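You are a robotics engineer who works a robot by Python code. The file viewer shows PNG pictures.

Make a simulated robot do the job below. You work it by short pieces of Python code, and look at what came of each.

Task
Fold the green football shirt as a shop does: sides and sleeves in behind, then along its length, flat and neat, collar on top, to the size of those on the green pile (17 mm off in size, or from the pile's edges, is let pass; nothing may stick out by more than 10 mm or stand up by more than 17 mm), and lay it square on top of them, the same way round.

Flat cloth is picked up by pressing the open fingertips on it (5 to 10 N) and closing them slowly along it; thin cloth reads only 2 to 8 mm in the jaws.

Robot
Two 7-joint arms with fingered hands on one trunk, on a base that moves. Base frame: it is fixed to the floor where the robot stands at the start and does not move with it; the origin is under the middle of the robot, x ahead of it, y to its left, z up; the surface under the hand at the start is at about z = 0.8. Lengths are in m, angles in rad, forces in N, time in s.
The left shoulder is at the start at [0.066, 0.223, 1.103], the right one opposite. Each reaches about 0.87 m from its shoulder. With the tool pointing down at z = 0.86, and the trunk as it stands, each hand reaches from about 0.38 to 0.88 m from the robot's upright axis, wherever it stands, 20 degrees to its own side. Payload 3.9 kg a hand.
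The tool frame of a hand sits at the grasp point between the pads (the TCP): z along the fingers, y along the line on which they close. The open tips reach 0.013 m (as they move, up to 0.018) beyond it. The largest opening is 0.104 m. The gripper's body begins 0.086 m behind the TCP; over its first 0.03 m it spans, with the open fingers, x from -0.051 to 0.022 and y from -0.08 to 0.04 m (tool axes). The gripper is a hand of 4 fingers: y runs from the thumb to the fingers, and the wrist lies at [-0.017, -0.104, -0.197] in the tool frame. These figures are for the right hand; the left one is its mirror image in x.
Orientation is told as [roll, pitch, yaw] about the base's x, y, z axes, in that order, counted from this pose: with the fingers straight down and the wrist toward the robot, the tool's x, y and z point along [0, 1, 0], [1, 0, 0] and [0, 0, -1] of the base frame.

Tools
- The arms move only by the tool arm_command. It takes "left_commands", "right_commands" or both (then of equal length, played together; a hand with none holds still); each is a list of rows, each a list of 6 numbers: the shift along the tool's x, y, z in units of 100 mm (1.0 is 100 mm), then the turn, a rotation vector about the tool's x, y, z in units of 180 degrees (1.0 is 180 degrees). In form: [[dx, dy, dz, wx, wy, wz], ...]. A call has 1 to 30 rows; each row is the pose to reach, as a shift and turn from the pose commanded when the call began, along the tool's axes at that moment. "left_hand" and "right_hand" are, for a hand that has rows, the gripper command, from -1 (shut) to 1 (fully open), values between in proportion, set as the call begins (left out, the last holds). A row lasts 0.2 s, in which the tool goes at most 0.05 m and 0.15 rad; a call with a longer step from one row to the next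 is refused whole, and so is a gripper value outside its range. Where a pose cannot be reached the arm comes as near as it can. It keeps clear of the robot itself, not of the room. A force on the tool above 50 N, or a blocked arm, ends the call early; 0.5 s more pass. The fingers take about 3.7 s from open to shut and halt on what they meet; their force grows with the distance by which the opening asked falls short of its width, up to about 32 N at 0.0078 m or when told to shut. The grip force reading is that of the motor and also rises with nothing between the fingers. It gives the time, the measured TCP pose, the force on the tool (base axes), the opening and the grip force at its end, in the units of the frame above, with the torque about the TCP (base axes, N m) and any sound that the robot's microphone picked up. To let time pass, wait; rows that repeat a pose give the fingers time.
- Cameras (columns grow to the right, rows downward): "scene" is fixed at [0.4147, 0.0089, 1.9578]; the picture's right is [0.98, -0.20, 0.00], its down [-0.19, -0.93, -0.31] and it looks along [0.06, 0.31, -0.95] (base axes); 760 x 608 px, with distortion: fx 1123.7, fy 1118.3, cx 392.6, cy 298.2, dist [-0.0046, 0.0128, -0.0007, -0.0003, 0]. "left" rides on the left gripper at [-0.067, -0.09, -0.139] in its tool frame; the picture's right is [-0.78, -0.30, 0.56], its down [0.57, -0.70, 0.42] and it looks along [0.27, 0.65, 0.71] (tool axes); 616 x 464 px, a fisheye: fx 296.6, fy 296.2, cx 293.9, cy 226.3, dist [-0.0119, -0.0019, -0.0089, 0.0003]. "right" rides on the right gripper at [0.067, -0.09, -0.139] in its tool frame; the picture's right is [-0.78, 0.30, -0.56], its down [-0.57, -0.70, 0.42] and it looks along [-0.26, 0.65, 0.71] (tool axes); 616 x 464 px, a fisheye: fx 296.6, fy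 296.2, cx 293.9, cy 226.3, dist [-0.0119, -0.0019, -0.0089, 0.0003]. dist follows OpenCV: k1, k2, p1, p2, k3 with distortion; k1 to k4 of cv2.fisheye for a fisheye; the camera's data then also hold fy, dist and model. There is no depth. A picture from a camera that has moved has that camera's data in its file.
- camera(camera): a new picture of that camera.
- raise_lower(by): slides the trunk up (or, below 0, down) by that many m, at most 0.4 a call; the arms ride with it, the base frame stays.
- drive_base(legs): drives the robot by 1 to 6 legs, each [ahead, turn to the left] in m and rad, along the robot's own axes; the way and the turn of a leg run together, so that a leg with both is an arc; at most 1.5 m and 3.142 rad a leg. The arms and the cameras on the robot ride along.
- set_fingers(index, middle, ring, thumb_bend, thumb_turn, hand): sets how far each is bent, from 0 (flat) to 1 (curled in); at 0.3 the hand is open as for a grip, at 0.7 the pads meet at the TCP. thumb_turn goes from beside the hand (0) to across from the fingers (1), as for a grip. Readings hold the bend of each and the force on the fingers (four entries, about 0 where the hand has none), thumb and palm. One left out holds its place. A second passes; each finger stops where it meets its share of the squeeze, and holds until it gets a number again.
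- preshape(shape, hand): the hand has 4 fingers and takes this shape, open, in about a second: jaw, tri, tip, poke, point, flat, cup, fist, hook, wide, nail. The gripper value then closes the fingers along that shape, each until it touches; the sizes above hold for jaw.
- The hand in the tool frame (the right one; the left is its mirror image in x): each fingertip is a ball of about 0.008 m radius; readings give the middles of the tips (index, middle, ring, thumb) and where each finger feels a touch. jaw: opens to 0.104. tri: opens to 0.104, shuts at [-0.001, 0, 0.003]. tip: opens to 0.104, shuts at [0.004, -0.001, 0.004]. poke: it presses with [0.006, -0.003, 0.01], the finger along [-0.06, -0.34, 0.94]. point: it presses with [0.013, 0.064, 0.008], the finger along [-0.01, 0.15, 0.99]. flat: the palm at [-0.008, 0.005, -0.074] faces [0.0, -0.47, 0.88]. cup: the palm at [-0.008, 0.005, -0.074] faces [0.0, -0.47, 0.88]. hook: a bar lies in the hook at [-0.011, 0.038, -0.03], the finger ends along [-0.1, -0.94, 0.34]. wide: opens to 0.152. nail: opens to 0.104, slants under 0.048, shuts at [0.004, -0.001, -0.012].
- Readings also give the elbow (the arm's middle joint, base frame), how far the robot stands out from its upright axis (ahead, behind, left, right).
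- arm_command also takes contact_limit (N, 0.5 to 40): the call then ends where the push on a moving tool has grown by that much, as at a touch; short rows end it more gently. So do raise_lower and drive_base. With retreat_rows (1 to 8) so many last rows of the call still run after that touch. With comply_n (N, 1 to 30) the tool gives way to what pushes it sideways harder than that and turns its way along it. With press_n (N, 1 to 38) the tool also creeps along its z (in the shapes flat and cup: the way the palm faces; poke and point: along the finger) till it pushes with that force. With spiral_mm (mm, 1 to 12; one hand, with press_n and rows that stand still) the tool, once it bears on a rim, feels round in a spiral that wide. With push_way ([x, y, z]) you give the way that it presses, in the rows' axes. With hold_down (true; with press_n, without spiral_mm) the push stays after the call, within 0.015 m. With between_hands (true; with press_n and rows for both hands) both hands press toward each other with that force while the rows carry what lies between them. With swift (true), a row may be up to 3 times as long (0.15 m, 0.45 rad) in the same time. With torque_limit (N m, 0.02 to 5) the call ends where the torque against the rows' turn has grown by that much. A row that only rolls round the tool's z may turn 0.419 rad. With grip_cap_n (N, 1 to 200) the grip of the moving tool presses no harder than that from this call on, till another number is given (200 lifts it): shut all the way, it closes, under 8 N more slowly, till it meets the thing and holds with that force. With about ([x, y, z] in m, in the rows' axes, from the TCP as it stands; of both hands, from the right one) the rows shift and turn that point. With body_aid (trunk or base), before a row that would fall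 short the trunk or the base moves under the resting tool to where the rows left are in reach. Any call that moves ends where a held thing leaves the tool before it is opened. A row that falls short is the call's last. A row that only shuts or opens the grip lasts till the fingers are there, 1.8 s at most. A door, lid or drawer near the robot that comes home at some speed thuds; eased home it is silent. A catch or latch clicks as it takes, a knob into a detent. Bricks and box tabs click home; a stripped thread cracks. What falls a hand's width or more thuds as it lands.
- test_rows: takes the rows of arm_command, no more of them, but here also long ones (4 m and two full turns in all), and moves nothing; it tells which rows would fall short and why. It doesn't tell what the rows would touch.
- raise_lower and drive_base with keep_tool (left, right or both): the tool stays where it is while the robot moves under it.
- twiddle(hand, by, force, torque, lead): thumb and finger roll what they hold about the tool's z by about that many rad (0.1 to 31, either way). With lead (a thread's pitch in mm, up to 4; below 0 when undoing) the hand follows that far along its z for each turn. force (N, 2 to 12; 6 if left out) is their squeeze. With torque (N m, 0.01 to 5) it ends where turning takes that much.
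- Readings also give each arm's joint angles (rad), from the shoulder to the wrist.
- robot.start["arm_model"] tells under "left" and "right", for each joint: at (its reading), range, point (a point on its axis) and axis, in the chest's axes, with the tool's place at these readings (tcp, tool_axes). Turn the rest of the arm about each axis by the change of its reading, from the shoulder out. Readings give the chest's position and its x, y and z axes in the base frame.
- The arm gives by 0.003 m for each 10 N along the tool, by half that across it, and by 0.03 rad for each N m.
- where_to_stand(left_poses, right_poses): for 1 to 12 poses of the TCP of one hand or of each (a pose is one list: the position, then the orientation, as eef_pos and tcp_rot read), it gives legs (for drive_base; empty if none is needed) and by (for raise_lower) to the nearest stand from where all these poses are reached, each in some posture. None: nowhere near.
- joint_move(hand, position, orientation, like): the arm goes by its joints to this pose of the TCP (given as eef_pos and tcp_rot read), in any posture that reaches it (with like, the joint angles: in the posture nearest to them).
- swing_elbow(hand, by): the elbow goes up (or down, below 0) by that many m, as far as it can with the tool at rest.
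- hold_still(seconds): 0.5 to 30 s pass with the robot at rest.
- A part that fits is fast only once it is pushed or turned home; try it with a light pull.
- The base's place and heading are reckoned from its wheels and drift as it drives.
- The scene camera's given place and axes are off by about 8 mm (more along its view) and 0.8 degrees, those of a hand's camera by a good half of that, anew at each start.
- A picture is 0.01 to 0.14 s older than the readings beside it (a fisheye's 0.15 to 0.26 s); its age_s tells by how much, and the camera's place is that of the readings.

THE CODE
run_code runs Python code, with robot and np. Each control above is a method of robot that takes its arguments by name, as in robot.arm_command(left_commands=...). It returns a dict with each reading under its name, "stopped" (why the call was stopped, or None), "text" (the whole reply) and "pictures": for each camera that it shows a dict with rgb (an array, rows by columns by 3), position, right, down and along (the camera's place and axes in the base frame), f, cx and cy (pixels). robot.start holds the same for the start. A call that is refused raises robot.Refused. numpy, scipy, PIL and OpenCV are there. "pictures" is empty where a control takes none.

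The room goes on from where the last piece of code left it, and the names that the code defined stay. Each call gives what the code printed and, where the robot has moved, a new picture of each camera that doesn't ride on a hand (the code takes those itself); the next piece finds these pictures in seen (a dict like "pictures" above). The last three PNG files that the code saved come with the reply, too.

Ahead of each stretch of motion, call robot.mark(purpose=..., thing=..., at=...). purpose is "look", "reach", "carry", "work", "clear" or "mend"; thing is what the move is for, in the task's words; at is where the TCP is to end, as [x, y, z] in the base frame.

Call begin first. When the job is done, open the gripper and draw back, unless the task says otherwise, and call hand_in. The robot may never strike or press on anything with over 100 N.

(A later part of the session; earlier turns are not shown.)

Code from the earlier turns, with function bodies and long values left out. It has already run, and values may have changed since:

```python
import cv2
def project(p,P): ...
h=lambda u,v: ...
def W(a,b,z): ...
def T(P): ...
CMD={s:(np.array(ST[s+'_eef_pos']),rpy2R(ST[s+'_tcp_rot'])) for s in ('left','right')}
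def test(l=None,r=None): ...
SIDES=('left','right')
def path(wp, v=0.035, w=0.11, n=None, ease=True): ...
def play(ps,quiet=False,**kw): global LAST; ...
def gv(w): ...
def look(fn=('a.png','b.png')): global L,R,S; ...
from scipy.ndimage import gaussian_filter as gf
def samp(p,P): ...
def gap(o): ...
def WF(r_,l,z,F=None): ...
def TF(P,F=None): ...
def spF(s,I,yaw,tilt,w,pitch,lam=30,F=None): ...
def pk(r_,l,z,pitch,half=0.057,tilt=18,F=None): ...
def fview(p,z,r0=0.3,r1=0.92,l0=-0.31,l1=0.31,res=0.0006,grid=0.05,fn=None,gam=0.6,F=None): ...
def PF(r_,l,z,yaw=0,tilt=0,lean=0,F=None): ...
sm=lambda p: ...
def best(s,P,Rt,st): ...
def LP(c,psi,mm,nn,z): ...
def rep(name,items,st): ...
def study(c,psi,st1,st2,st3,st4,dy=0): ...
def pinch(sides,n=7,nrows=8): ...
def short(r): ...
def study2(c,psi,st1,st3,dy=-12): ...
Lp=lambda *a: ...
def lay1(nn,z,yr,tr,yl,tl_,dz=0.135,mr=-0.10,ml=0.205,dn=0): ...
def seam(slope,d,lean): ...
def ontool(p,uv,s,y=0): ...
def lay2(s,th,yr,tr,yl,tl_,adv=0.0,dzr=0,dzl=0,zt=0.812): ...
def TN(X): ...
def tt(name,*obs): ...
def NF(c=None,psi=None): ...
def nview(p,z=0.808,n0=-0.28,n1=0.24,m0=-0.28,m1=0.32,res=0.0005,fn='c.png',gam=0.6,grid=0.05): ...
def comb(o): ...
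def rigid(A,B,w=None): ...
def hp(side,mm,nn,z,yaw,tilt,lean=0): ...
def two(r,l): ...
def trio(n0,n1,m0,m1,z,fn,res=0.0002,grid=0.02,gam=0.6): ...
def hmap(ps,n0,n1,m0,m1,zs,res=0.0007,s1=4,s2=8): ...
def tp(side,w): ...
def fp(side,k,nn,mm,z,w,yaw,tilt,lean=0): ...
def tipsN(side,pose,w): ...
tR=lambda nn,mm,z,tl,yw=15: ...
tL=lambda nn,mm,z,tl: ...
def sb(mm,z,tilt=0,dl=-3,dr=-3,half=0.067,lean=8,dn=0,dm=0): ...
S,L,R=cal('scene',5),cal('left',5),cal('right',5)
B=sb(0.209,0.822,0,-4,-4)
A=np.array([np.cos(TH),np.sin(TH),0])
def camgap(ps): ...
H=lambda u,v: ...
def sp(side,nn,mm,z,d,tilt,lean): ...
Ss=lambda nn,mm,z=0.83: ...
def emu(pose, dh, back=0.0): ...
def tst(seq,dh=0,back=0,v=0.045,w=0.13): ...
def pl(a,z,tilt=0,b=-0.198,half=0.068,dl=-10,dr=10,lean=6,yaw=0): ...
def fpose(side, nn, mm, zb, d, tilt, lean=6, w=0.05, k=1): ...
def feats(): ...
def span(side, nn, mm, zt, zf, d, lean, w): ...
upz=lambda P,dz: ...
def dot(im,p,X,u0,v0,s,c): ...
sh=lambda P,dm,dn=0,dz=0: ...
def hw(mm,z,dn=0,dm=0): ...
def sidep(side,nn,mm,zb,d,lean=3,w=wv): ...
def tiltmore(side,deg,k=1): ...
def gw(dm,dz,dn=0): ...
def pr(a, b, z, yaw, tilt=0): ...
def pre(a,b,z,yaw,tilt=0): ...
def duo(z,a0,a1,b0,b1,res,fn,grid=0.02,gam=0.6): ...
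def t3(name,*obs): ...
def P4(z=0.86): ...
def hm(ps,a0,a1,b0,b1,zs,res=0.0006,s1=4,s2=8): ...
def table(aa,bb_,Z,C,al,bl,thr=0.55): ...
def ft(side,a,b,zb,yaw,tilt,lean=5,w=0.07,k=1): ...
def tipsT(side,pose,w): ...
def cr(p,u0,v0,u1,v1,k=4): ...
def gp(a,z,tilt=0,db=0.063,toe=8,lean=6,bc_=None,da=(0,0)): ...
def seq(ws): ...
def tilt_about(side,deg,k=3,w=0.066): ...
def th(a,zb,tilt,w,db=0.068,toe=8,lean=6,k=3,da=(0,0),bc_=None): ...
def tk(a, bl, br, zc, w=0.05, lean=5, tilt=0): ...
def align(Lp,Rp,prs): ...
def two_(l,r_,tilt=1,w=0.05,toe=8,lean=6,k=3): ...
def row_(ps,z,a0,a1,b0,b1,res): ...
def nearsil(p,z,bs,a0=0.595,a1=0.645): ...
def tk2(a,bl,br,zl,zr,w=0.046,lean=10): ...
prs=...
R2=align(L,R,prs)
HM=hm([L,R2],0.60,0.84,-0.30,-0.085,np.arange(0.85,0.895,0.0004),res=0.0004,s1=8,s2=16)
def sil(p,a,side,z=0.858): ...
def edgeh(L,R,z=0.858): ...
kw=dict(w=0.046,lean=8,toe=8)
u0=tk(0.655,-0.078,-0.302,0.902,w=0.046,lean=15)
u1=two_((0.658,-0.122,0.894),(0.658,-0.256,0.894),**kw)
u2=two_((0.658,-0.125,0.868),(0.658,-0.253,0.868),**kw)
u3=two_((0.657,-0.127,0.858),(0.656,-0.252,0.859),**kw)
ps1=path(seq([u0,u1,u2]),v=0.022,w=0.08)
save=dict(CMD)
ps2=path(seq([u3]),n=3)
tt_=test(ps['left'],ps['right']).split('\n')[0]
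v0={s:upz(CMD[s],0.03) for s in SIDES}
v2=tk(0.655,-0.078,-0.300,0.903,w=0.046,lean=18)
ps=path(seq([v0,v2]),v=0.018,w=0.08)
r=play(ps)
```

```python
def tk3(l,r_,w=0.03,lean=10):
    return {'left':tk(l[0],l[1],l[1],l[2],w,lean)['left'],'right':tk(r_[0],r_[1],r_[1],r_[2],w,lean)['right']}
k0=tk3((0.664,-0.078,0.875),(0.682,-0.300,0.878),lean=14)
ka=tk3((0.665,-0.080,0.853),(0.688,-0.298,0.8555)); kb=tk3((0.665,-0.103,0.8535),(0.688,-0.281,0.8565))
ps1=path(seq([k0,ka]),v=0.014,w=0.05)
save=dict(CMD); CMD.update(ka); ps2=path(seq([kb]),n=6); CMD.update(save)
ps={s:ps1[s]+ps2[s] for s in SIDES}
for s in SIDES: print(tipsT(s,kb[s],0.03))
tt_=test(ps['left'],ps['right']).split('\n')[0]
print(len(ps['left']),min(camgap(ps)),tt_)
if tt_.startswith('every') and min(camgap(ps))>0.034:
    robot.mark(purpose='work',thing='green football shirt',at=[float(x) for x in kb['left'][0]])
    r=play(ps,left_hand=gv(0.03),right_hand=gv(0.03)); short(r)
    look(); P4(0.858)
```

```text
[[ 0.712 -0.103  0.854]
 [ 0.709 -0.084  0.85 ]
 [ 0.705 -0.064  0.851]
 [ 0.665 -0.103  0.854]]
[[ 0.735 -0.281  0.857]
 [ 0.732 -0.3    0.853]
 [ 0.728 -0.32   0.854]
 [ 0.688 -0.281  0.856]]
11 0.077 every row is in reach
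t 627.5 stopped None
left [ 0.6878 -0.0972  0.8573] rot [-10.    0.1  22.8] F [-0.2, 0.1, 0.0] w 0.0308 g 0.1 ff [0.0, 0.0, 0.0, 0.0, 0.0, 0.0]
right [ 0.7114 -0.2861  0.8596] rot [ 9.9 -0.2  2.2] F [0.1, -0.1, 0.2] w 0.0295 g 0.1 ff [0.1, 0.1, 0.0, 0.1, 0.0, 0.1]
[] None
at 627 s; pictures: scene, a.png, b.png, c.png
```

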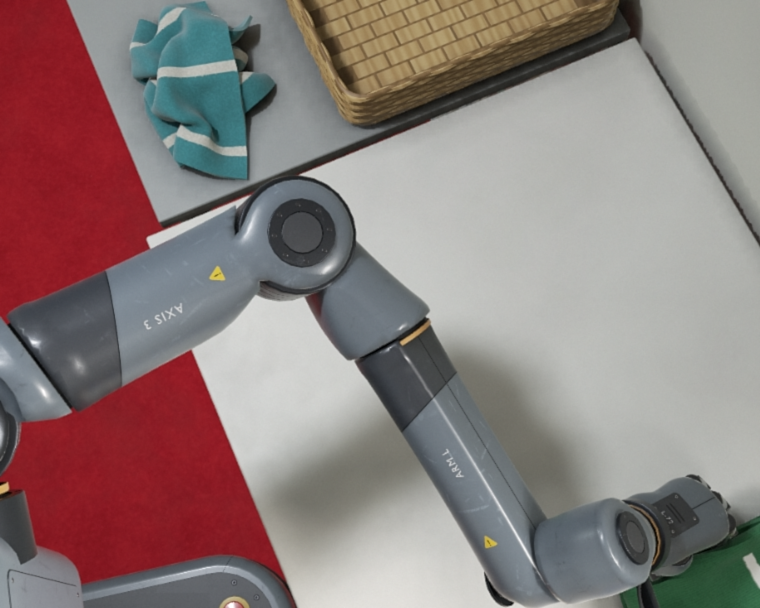

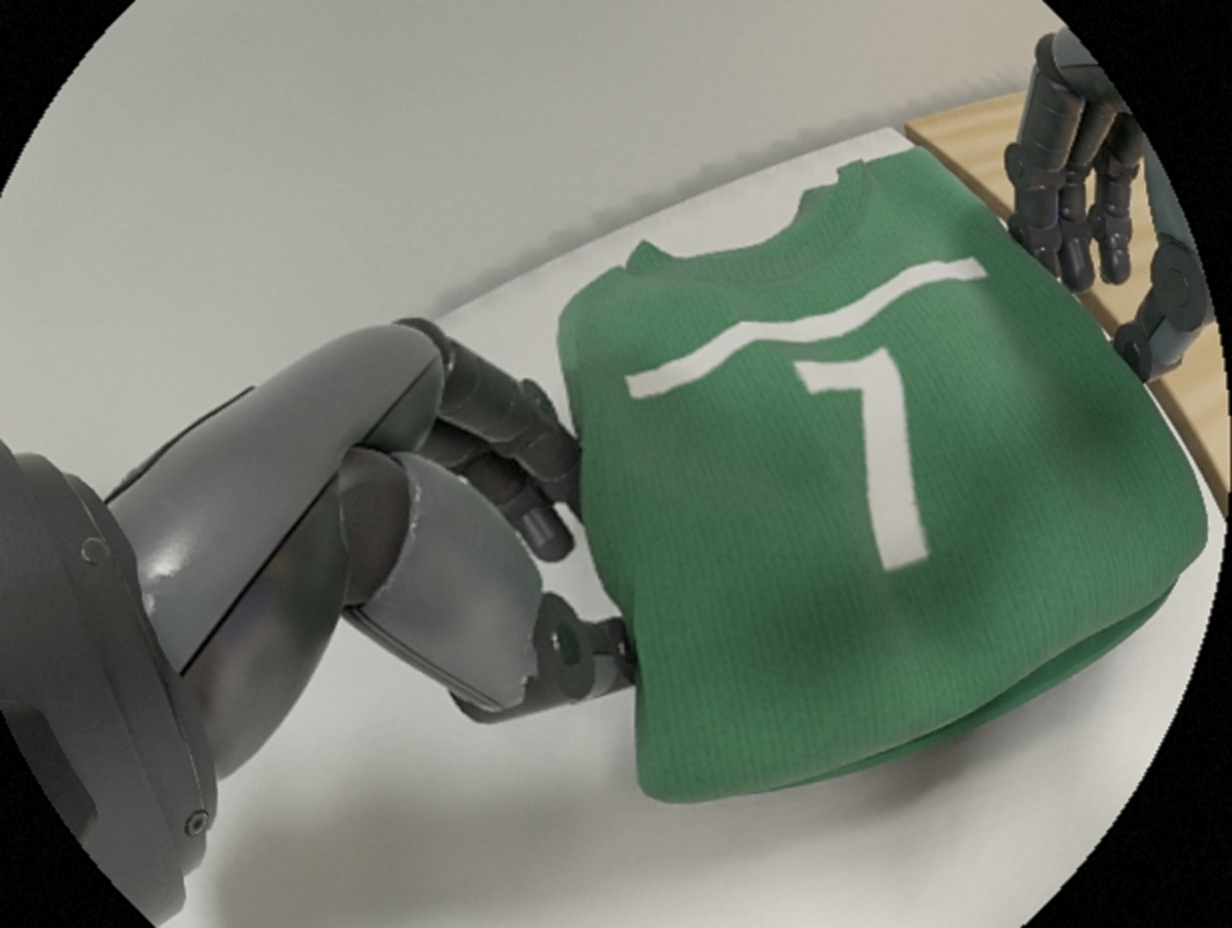

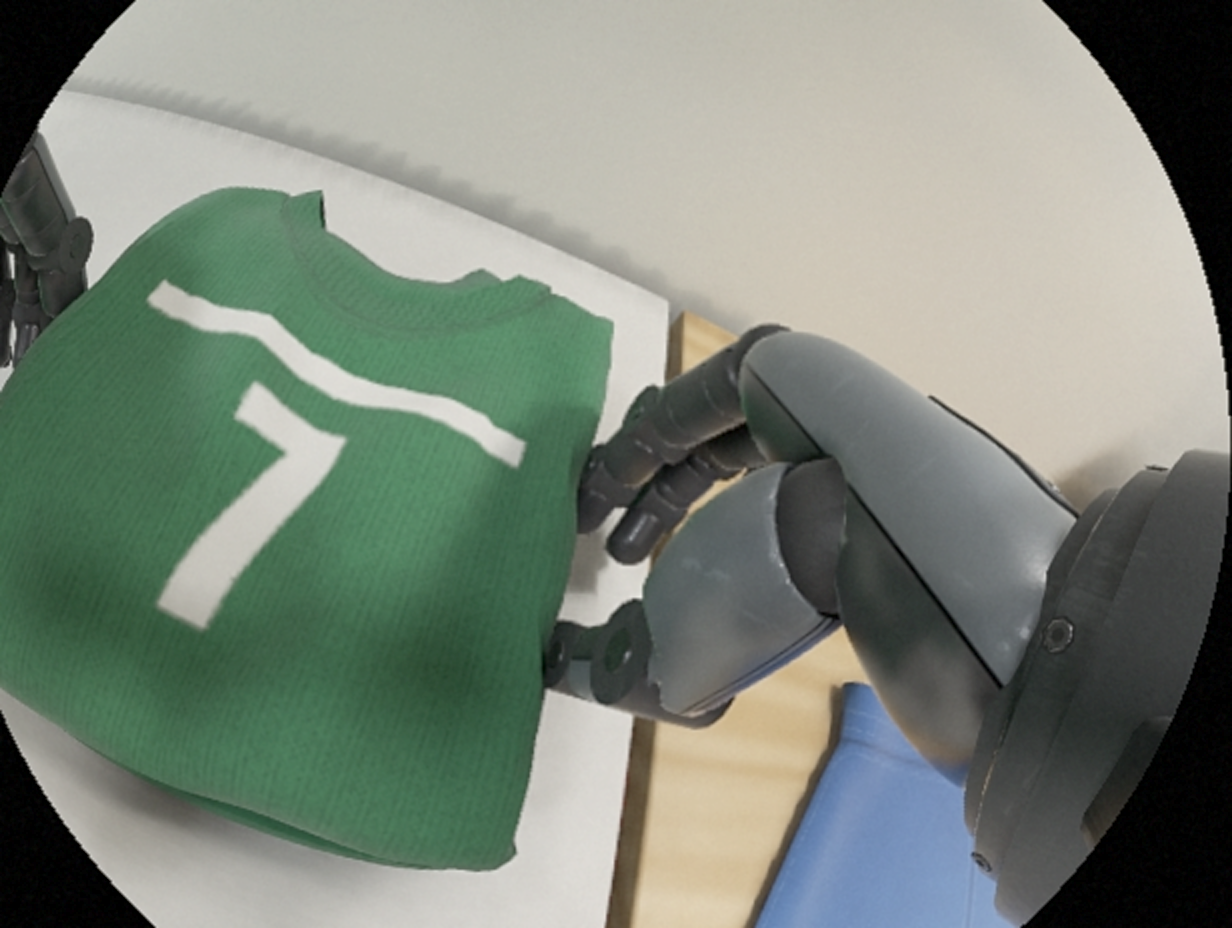

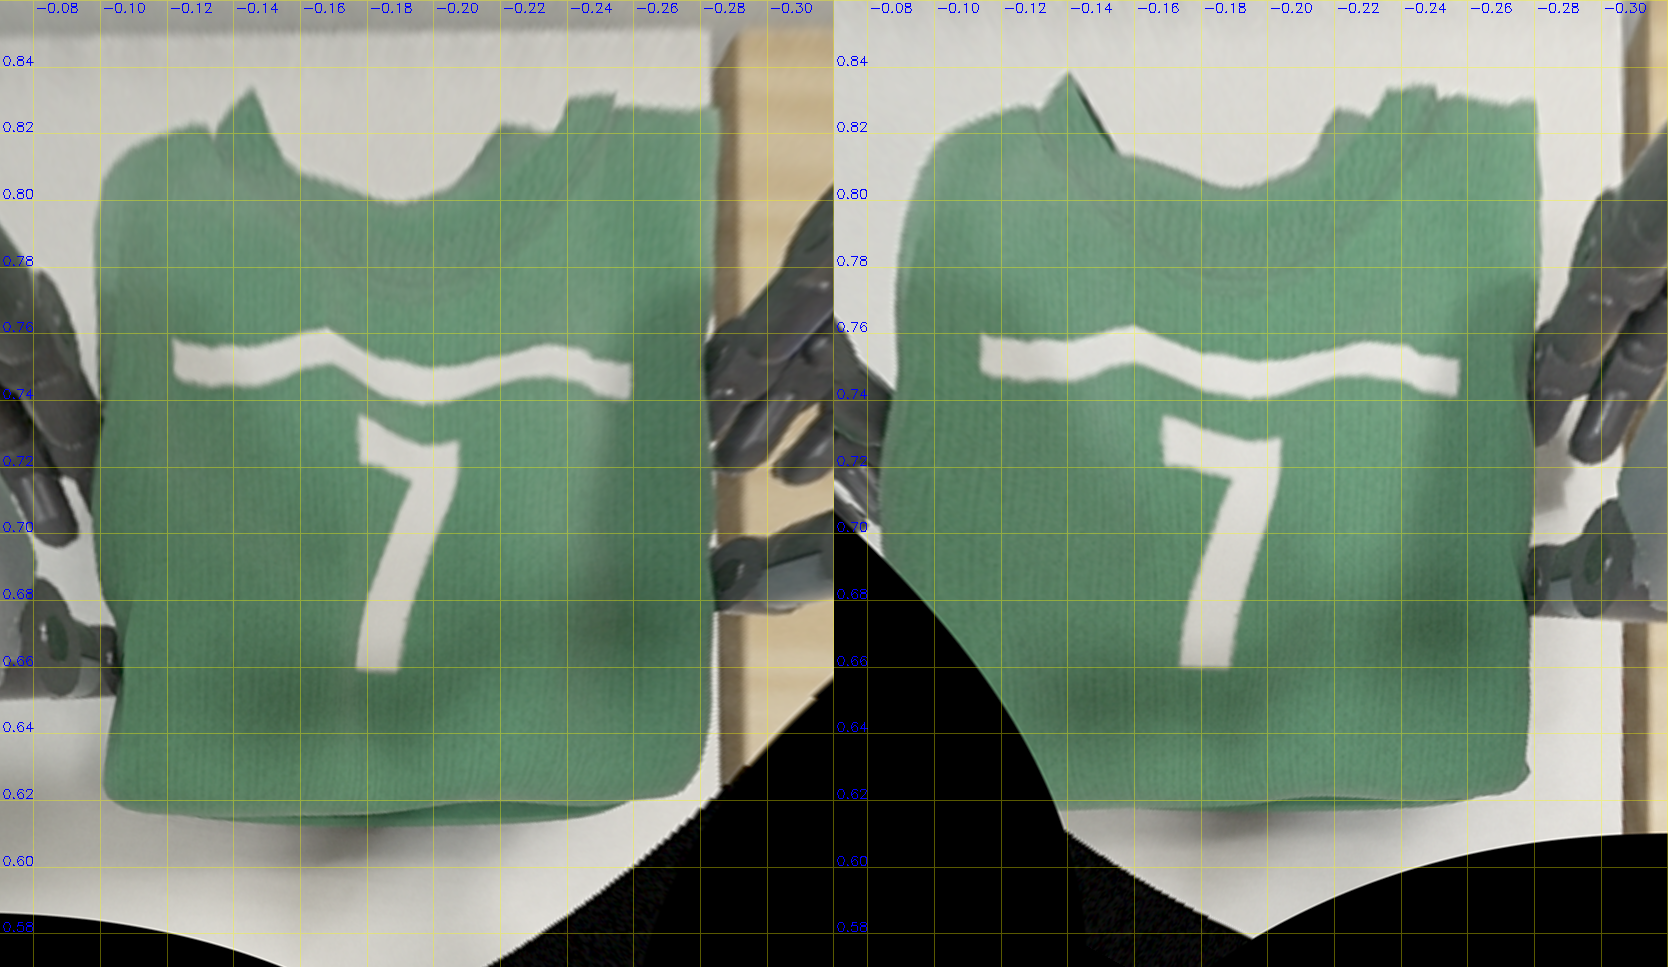

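```python
ka=tk3((0.665,-0.083,0.854),(0.686,-0.297,0.857),lean=11)
v2=tk(0.665,-0.076,-0.302,0.90,w=0.046,lean=18)
ps1=path(seq([ka]),n=4)
save=dict(CMD); CMD.update(ka); ps2=path(seq([v2]),n=4); CMD.update(save)
ps={s:ps1[s]+ps2[s] for s in SIDES}
robot.mark(purpose='clear',thing='green football shirt',at=[float(x) for x in v2['left'][0]])
r=play(ps); short(r)
look(); P4(0.858); K6=(L,R); edgeh(L,R)
```

```text
t 629.4 stopped None
left [ 0.6951 -0.0693  0.9031] rot [-17.9   0.   20.8] F [-0.2, -0.1, -0.2] w 0.0308 g 0.0 ff [0.0, 0.0, 0.1, 0.0, 0.0, 0.1]
right [ 0.696  -0.3066  0.9031] rot [17.7 -0.2  4. ] F [0.2, 0.2, -0.1] w 0.0295 g 0.1 ff [0.0, 0.0, 0.1, 0.1, 0.0, 0.0]
[] None
0.64 L -0.1028 R -0.2790 w 0.1762 [[np.float64(0.878), np.float64(0.886)], [np.float64(0.871), np.float64(0.879)]]
0.66 L -0.1032 R -0.2804 w 0.1772 [[np.float64(0.88), np.float64(0.888)], [np.float64(0.871), np.float64(0.879)]]
0.68 L -0.1014 R -0.2794 w 0.1780 [[np.float64(0.883), np.float64(0.891)], [np.float64(0.873), np.float64(0.88)]]
0.70 L -0.0998 R -0.2804 w 0.1806 [[np.float64(0.884), np.float64(0.891)], [np.float64(0.873), np.float64(0.88)]]
0.72 L -0.0974 R -0.2812 w 0.1838 [[np.float64(0.88), np.float64(0.888)], [np.float64(0.871), np.float64(0.879)]]
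0.74 L -0.0976 R -0.2808 w 0.1832 [[np.float64(0.878), np.float64(0.885)], [np.float64(0.87), np.float64(0.878)]]
0.76 L -0.0990 R -0.2814 w 0.1824 [[np.float64(0.879), np.float64(0.886)], [np.float64(0.87), np.float64(0.878)]]
0.78 L -0.0984 R -0.2812 w 0.1828 [[np.float64(0.877), np.float64(0.884)], [np.float64(0.87), np.float64(0.877)]]
0.80 L -0.1036 R -0.2782 w 0.1746 [[np.float64(0.877), np.float64(0.885)], [np.float64(0.873), np.float64(0.881)]]
at 629 s; pictures: scene, a.png, b.png, c.png
```

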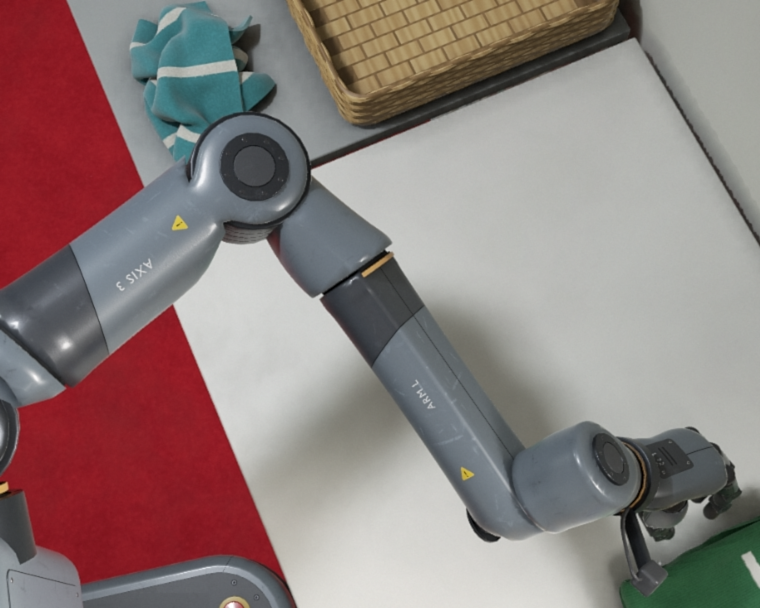

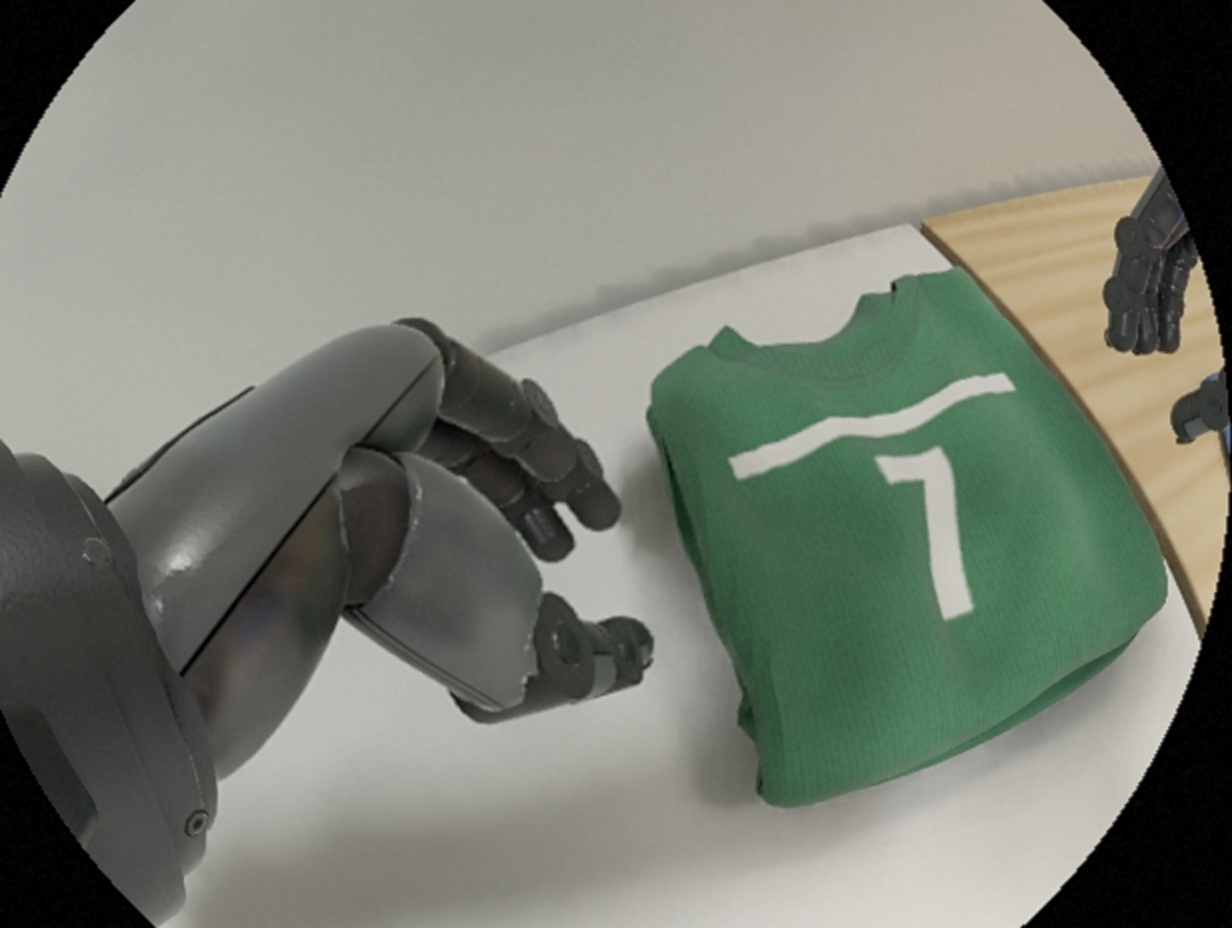

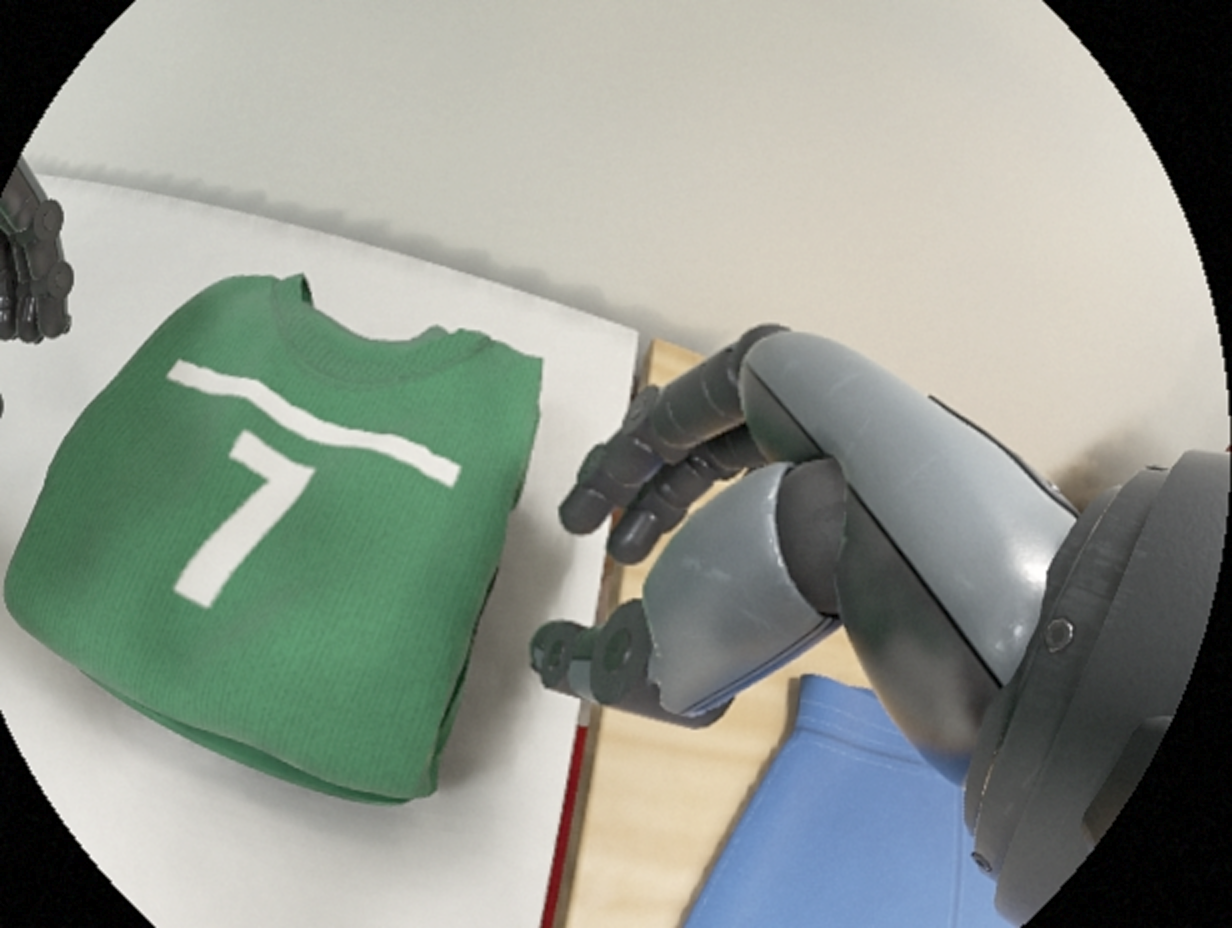

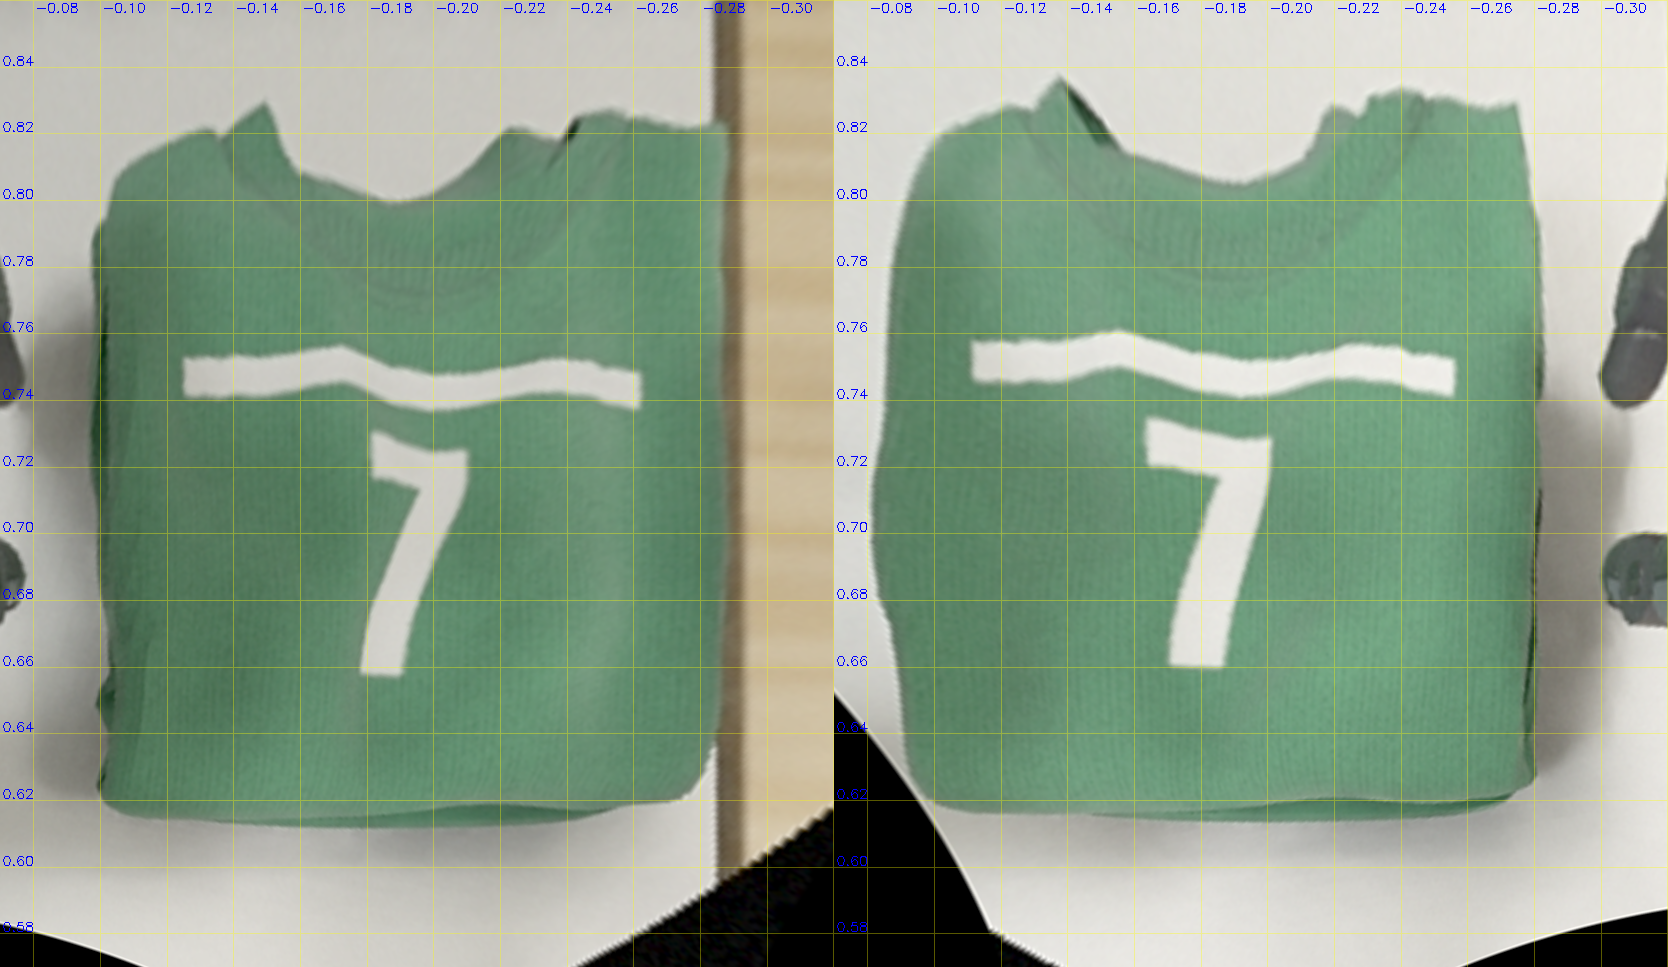

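```python
def hmap2(K,prs,names):
    Lp,Rp=K; R2=align(Lp,Rp,prs)
    for (l,r_),n in zip(prs,names.split()): t3(n,(Lp,l),(R2,r_))
    aa,bb_=np.meshgrid(np.arange(0.84,0.60,-0.0005),np.arange(-0.085,-0.30,-0.0005),indexing='ij')
    G=aa[...,None]*A+bb_[...,None]*B; zs=np.arange(0.85,0.895,0.0005); sc=[]
    for z in zs:
        best=None
        for sl in (-0.4,-0.2,0,0.2,0.4):
            pass
        P=G.copy(); P[...,2]=z
        I=[samp(p,P) for p in (Lp,R2)]; I=[gf(i,1.0)-gf(i,7) for i in I]
        sc.append(gf(I[0]*I[1],(14,6))/np.sqrt(gf(I[0]**2,(14,6))*gf(I[1]**2,(14,6))+1e-12))
    sc=np.array(sc)[:,::4,::4]
    # semi-global smoothing
    C=1-sc; D=len(zs); pen=np.minimum(0.012*np.abs(np.arange(D)[:,None]-np.arange(D)[None]),0.9)+0.002*(np.arange(D)[:,None]-np.arange(D)[None])**2*0.3
    tot=np.zeros_like(C)
    for ax in (1,2):
        for fl in (0,1):
            X=np.moveaxis(C,ax,0); X=X[::-1] if fl else X; Y=X.copy()
            for i in range(1,len(X)):
                m=(Y[i-1][None]+pen[:,:,None]).min(1); Y[i]=X[i]+m-m.min(0)
            Y=Y[::-1] if fl else Y; tot+=np.moveaxis(Y,0,ax)
    k=tot.argmin(0); Z=zs[k]; Cc=np.take_along_axis(sc,k[None],0)[0]
    return aa[::4,::4],bb_[::4,::4],Z,Cc
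nm='sLf sLn sRf sRn 7tl 7tl2 7tr 7bl 7br cL'
prs6=[(h(*l),h(*r_)) for l,r_ in [((728,460),(180,359)),((739,480),(166,376)),((1004,373),(461,467)),((1016,389),(452,487)),((876,459),(244,430)),((893,482),(229,454)),((940,447),(316,469)),((945,621),(174,589)),((974,610),(208,608)),((726,326),(302,274))]]
H6=hmap2(K6,prs6,nm)
table(*H6,np.arange(0.81,0.615,-0.0125),np.arange(-0.105,-0.28,-0.01),thr=0.12)
m=(H6[0]>0.628)&(H6[0]<0.80)&(H6[1]<-0.108)&(H6[1]>-0.272); print(np.percentile(H6[2][m],[5,25,50,75,95,99]).round(4))
```

```text
[0.0005 0.0179 0.0025] [ 0.62  0.39 -0.41 -0.49  0.43  0.1   0.21 -0.17 -0.42 -0.21  0.03  0.09  0.51]
sLf [ 0.7438 -0.1234  0.87  ] [0.0003 0.0003]
sLn [ 0.7322 -0.1243  0.8719] [0.0002 0.0002]
sRf [ 0.743  -0.2567  0.8645] [0.0002 0.0002]
sRn [ 0.7326 -0.2562  0.8652] [0.0002 0.0002]
7tl [ 0.7191 -0.1746  0.876 ] [0.0002 0.0002]
7tl2 [ 0.7066 -0.1754  0.8779] [0.0001 0.0001]
7tr [ 0.7193 -0.2052  0.8671] [0.0001 0.0001]
7bl [ 0.6557 -0.1751  0.866 ] [0.0001 0.0001]
7br [ 0.6558 -0.1885  0.862 ] [0.0002 0.0002]
cL [ 0.8171 -0.1469  0.8684] [0.0001 0.0001]
  b    -105 -115 -125 -135 -145 -155 -165 -175 -185 -195 -205 -215 -225 -235 -245 -255 -265 -275
 0.810   64   64   63   65   65   60   60   61   59   52   52   56   64   69   74   74   69   64
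 0.798   64   64   64   66   64   60   61   61   59   52   52   55   65   69   74   74   70   76
 0.785   64   67   69   69   69   50   65   61   59   55   58   60   66   67   81   79   74   74
 0.773   65   70   71   50   57   58   70   68   67   66   62   67   66   66   65   65   70   70
 0.760   67   78   71   70   69   68   73   71   68   66   64   65   65   66   66   65   66   69
 0.748   70   71   71   69   69   70   74   73   70   68   64   64   65   69   67   65   65   69
 0.735   69   71   71   69   69   71   74   73   71   68   65   65   65   71   68   65   65   69
 0.723   70   88   71   69   69   71   75   76   72   68   67   67   71   71   68   65   68   69
 0.710   71   90   72   78   80   71   75   76   69   68   67   68   72   71   67   66   68   69
 0.698   75   75   82   73   71   71   75   76   68   64   66   70   71   69   67   66   69   68
 0.685   75   93   80   77   77   72   74   67   67   63   64   70   70   71   68   67   69   69
 0.673   75   92   80   77   77   76   66   66   62   62   64   69   73   72   67   67   70   68
 0.660   72   92   79   75   77   76   67   66   62   62   64   73   73   72   67   68   71   68
 0.648   69   88   72   74   74   75   71   66   62   62   69   73   73   70   67   70   71   69
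 0.635    .   85   72   77   72   74   70   65   63   53   50   50   72   63   50   86    .   68
 0.623   75   60   71   79   79   86   75   50   50   50   50   50   68   63   50    .    .   54
[0.8585 0.866  0.869  0.8725 0.8795 0.8875]
at 629 s; pictures: none, as the robot has not moved
```

```python
def lp(a,b,zb,lean=15): return tk(a,b,b,zb+0.008,0.03,lean)['left']
ps=path({'left':[lp(0.668,-0.097,0.892),lp(0.668,-0.103,0.880),lp(0.668,-0.110,0.863)]},v=0.008,w=0.04)
print(len(ps['left']),tipsT('left',ps['left'][-1],0.03))
print(min(camgap({'left':ps['left'],'right':[CMD['right']]*len(ps['left'])})))
tt_=test(ps['left']).split('\n')[0]; print(tt_)
if tt_.startswith('every'):
    robot.mark(purpose='work',thing='green football shirt',at=[float(x) for x in ps['left'][-1][0]])
    r=play(ps); short(r)
    look(); P4(0.858)
```

```text
9 [[ 0.715 -0.11   0.872]
 [ 0.712 -0.092  0.867]
 [ 0.708 -0.071  0.865]
 [ 0.668 -0.11   0.871]]
0.128
every row is in reach
t 631.6 stopped None
left [ 0.691  -0.1046  0.8745] rot [-14.9   0.1  22.9] F [0.0, 0.2, 0.3] w 0.0308 g 0.1 ff [0.0, 0.0, 0.0, 0.1, 0.1, 0.0]
right [ 0.6961 -0.3067  0.9029] rot [17.7 -0.1  4. ] F [0.2, 0.2, 0.0] w 0.0295 g 0.0 ff [0.1, 0.0, 0.0, 0.0, 0.0, 0.0]
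[] None
at 632 s; pictures: scene, a.png, b.png, c.png
```

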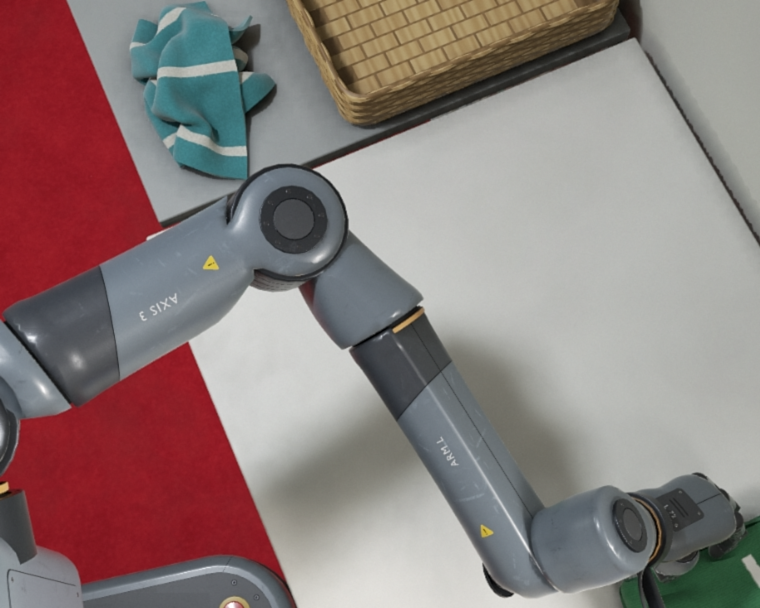

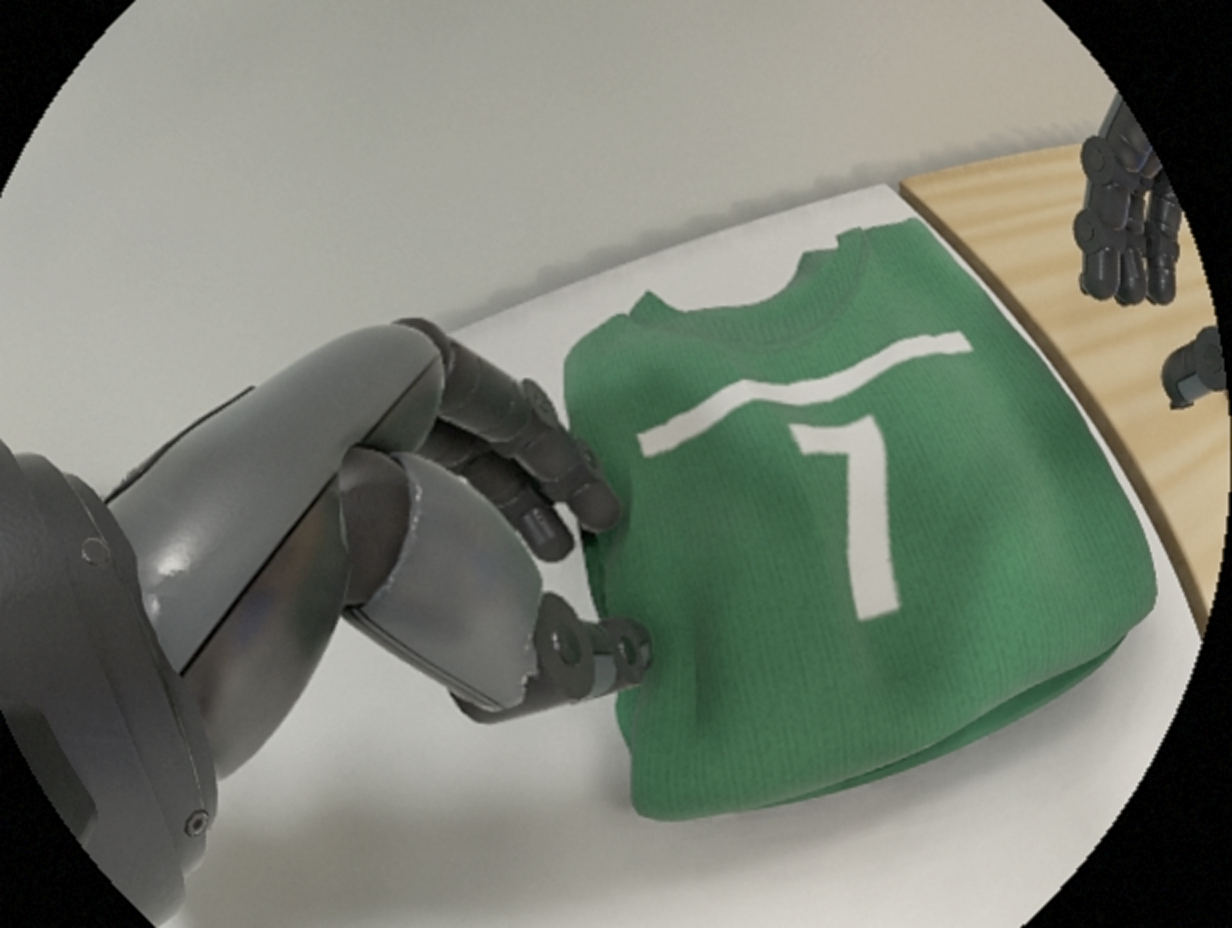

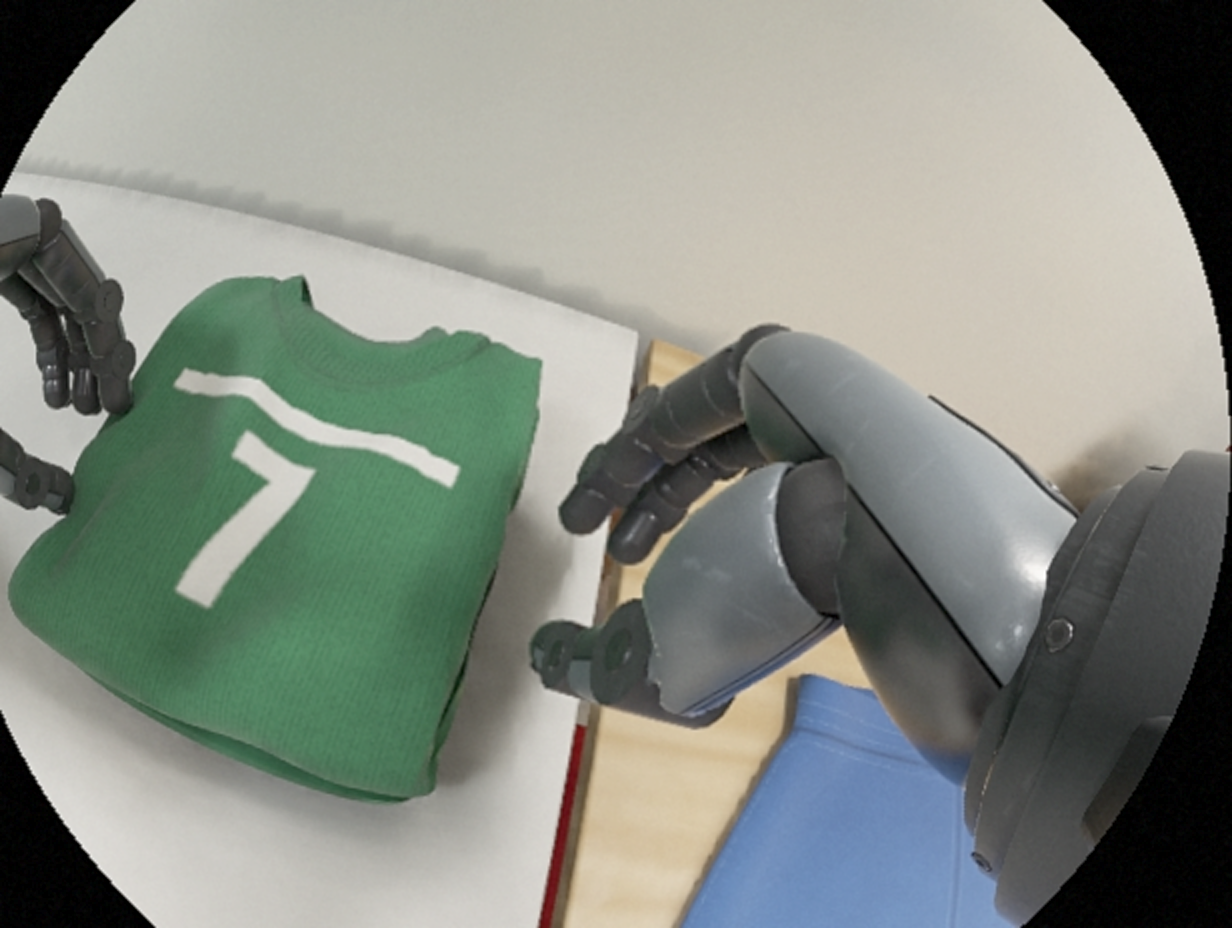

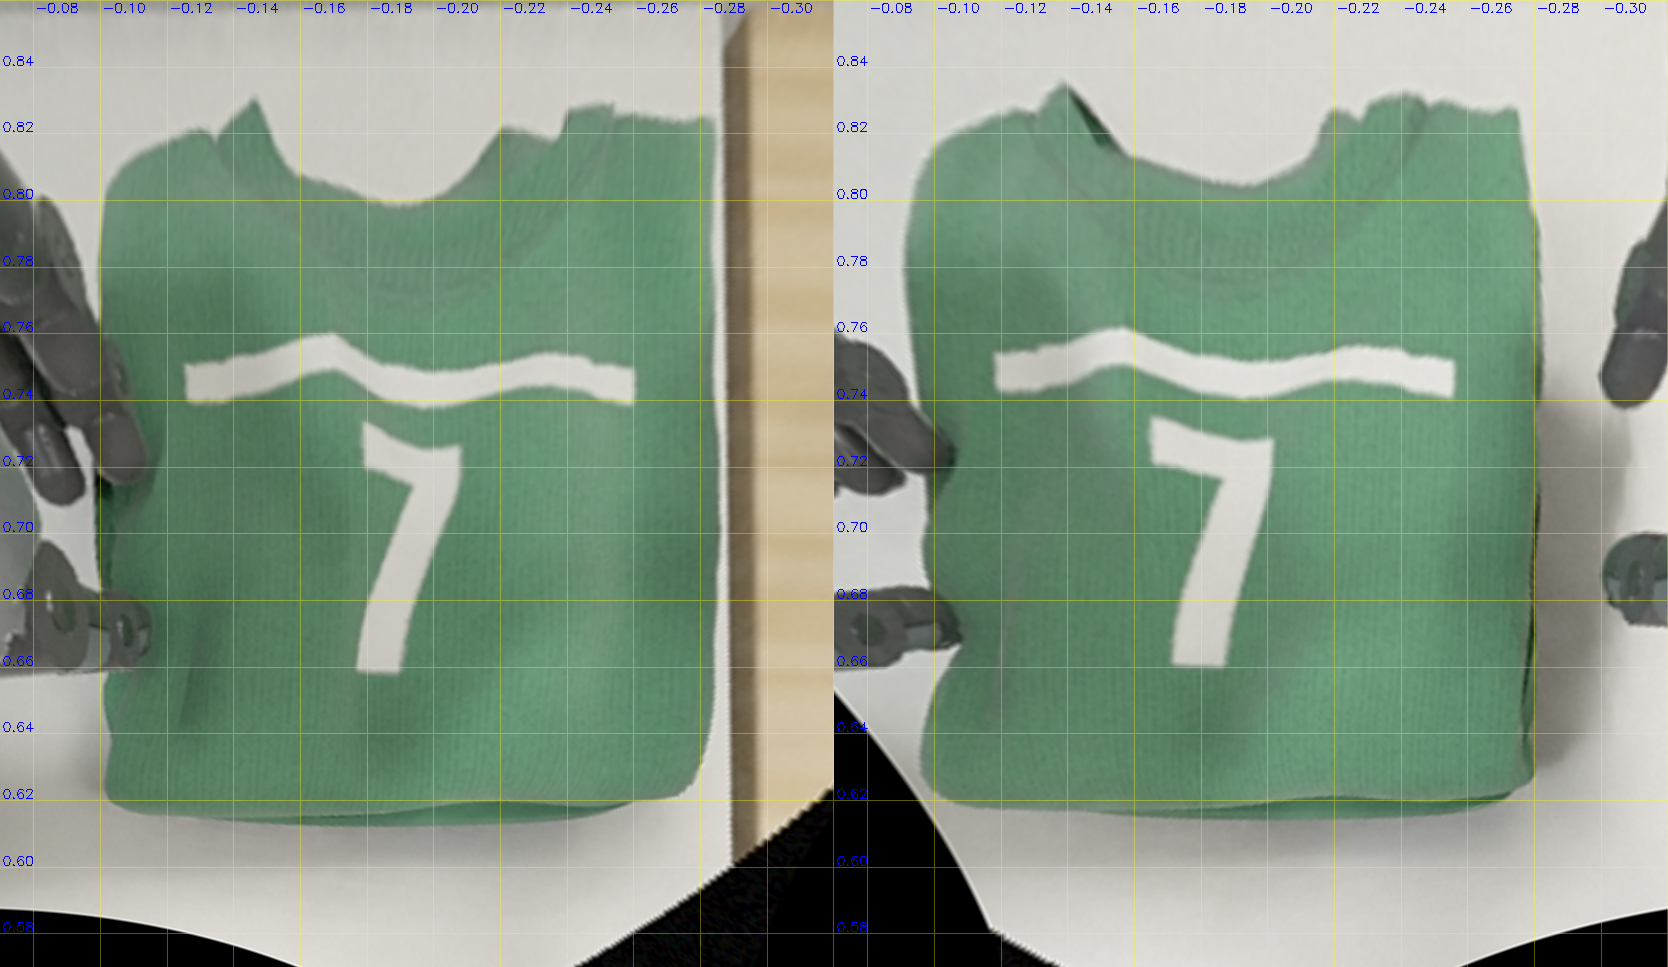

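```python
ps=path({'left':[lp(0.668,-0.107,0.886),v2['left']]},v=0.01,w=0.05)
robot.mark(purpose='clear',thing='green football shirt',at=[float(x) for x in v2['left'][0]])
r=play(ps); short(r)
look(); P4(0.858); K7=(L,R); edgeh(L,R)
```

```text
t 633.4 stopped None
left [ 0.6953 -0.0691  0.9029] rot [-18.1   0.3  21. ] F [-0.1, -0.2, 0.2] w 0.0308 g 0.1 ff [0.0, 0.1, 0.0, 0.0, 0.1, 0.0]
right [ 0.6961 -0.3067  0.9029] rot [17.7 -0.1  4. ] F [0.1, 0.2, -0.2] w 0.0295 g 0.1 ff [0.0, 0.0, 0.0, 0.0, 0.1, 0.0]
[] None
0.64 L -0.0992 R -0.2786 w 0.1794 [[np.float64(0.871), np.float64(0.879)], [np.float64(0.872), np.float64(0.879)]]
0.66 L -0.0996 R -0.2800 w 0.1804 [[np.float64(0.87), np.float64(0.878)], [np.float64(0.872), np.float64(0.879)]]
0.68 L -0.0982 R -0.2794 w 0.1812 [[np.float64(0.87), np.float64(0.877)], [np.float64(0.873), np.float64(0.88)]]
0.70 L -0.0948 R -0.2806 w 0.1858 [[np.float64(0.87), np.float64(0.878)], [np.float64(0.872), np.float64(0.88)]]
0.72 L -0.0942 R -0.2812 w 0.1870 [[np.float64(0.865), np.float64(0.873)], [np.float64(0.871), np.float64(0.878)]]
0.74 L -0.0958 R -0.2810 w 0.1852 [[np.float64(0.869), np.float64(0.877)], [np.float64(0.87), np.float64(0.877)]]
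0.76 L -0.0974 R -0.2816 w 0.1842 [[np.float64(0.873), np.float64(0.88)], [np.float64(0.869), np.float64(0.876)]]
0.78 L -0.0968 R -0.2814 w 0.1846 [[np.float64(0.872), np.float64(0.88)], [np.float64(0.869), np.float64(0.876)]]
0.80 L -0.1022 R -0.2780 w 0.1758 [[np.float64(0.873), np.float64(0.881)], [np.float64(0.872), np.float64(0.88)]]
at 633 s; pictures: scene, a.png, b.png, c.png
```

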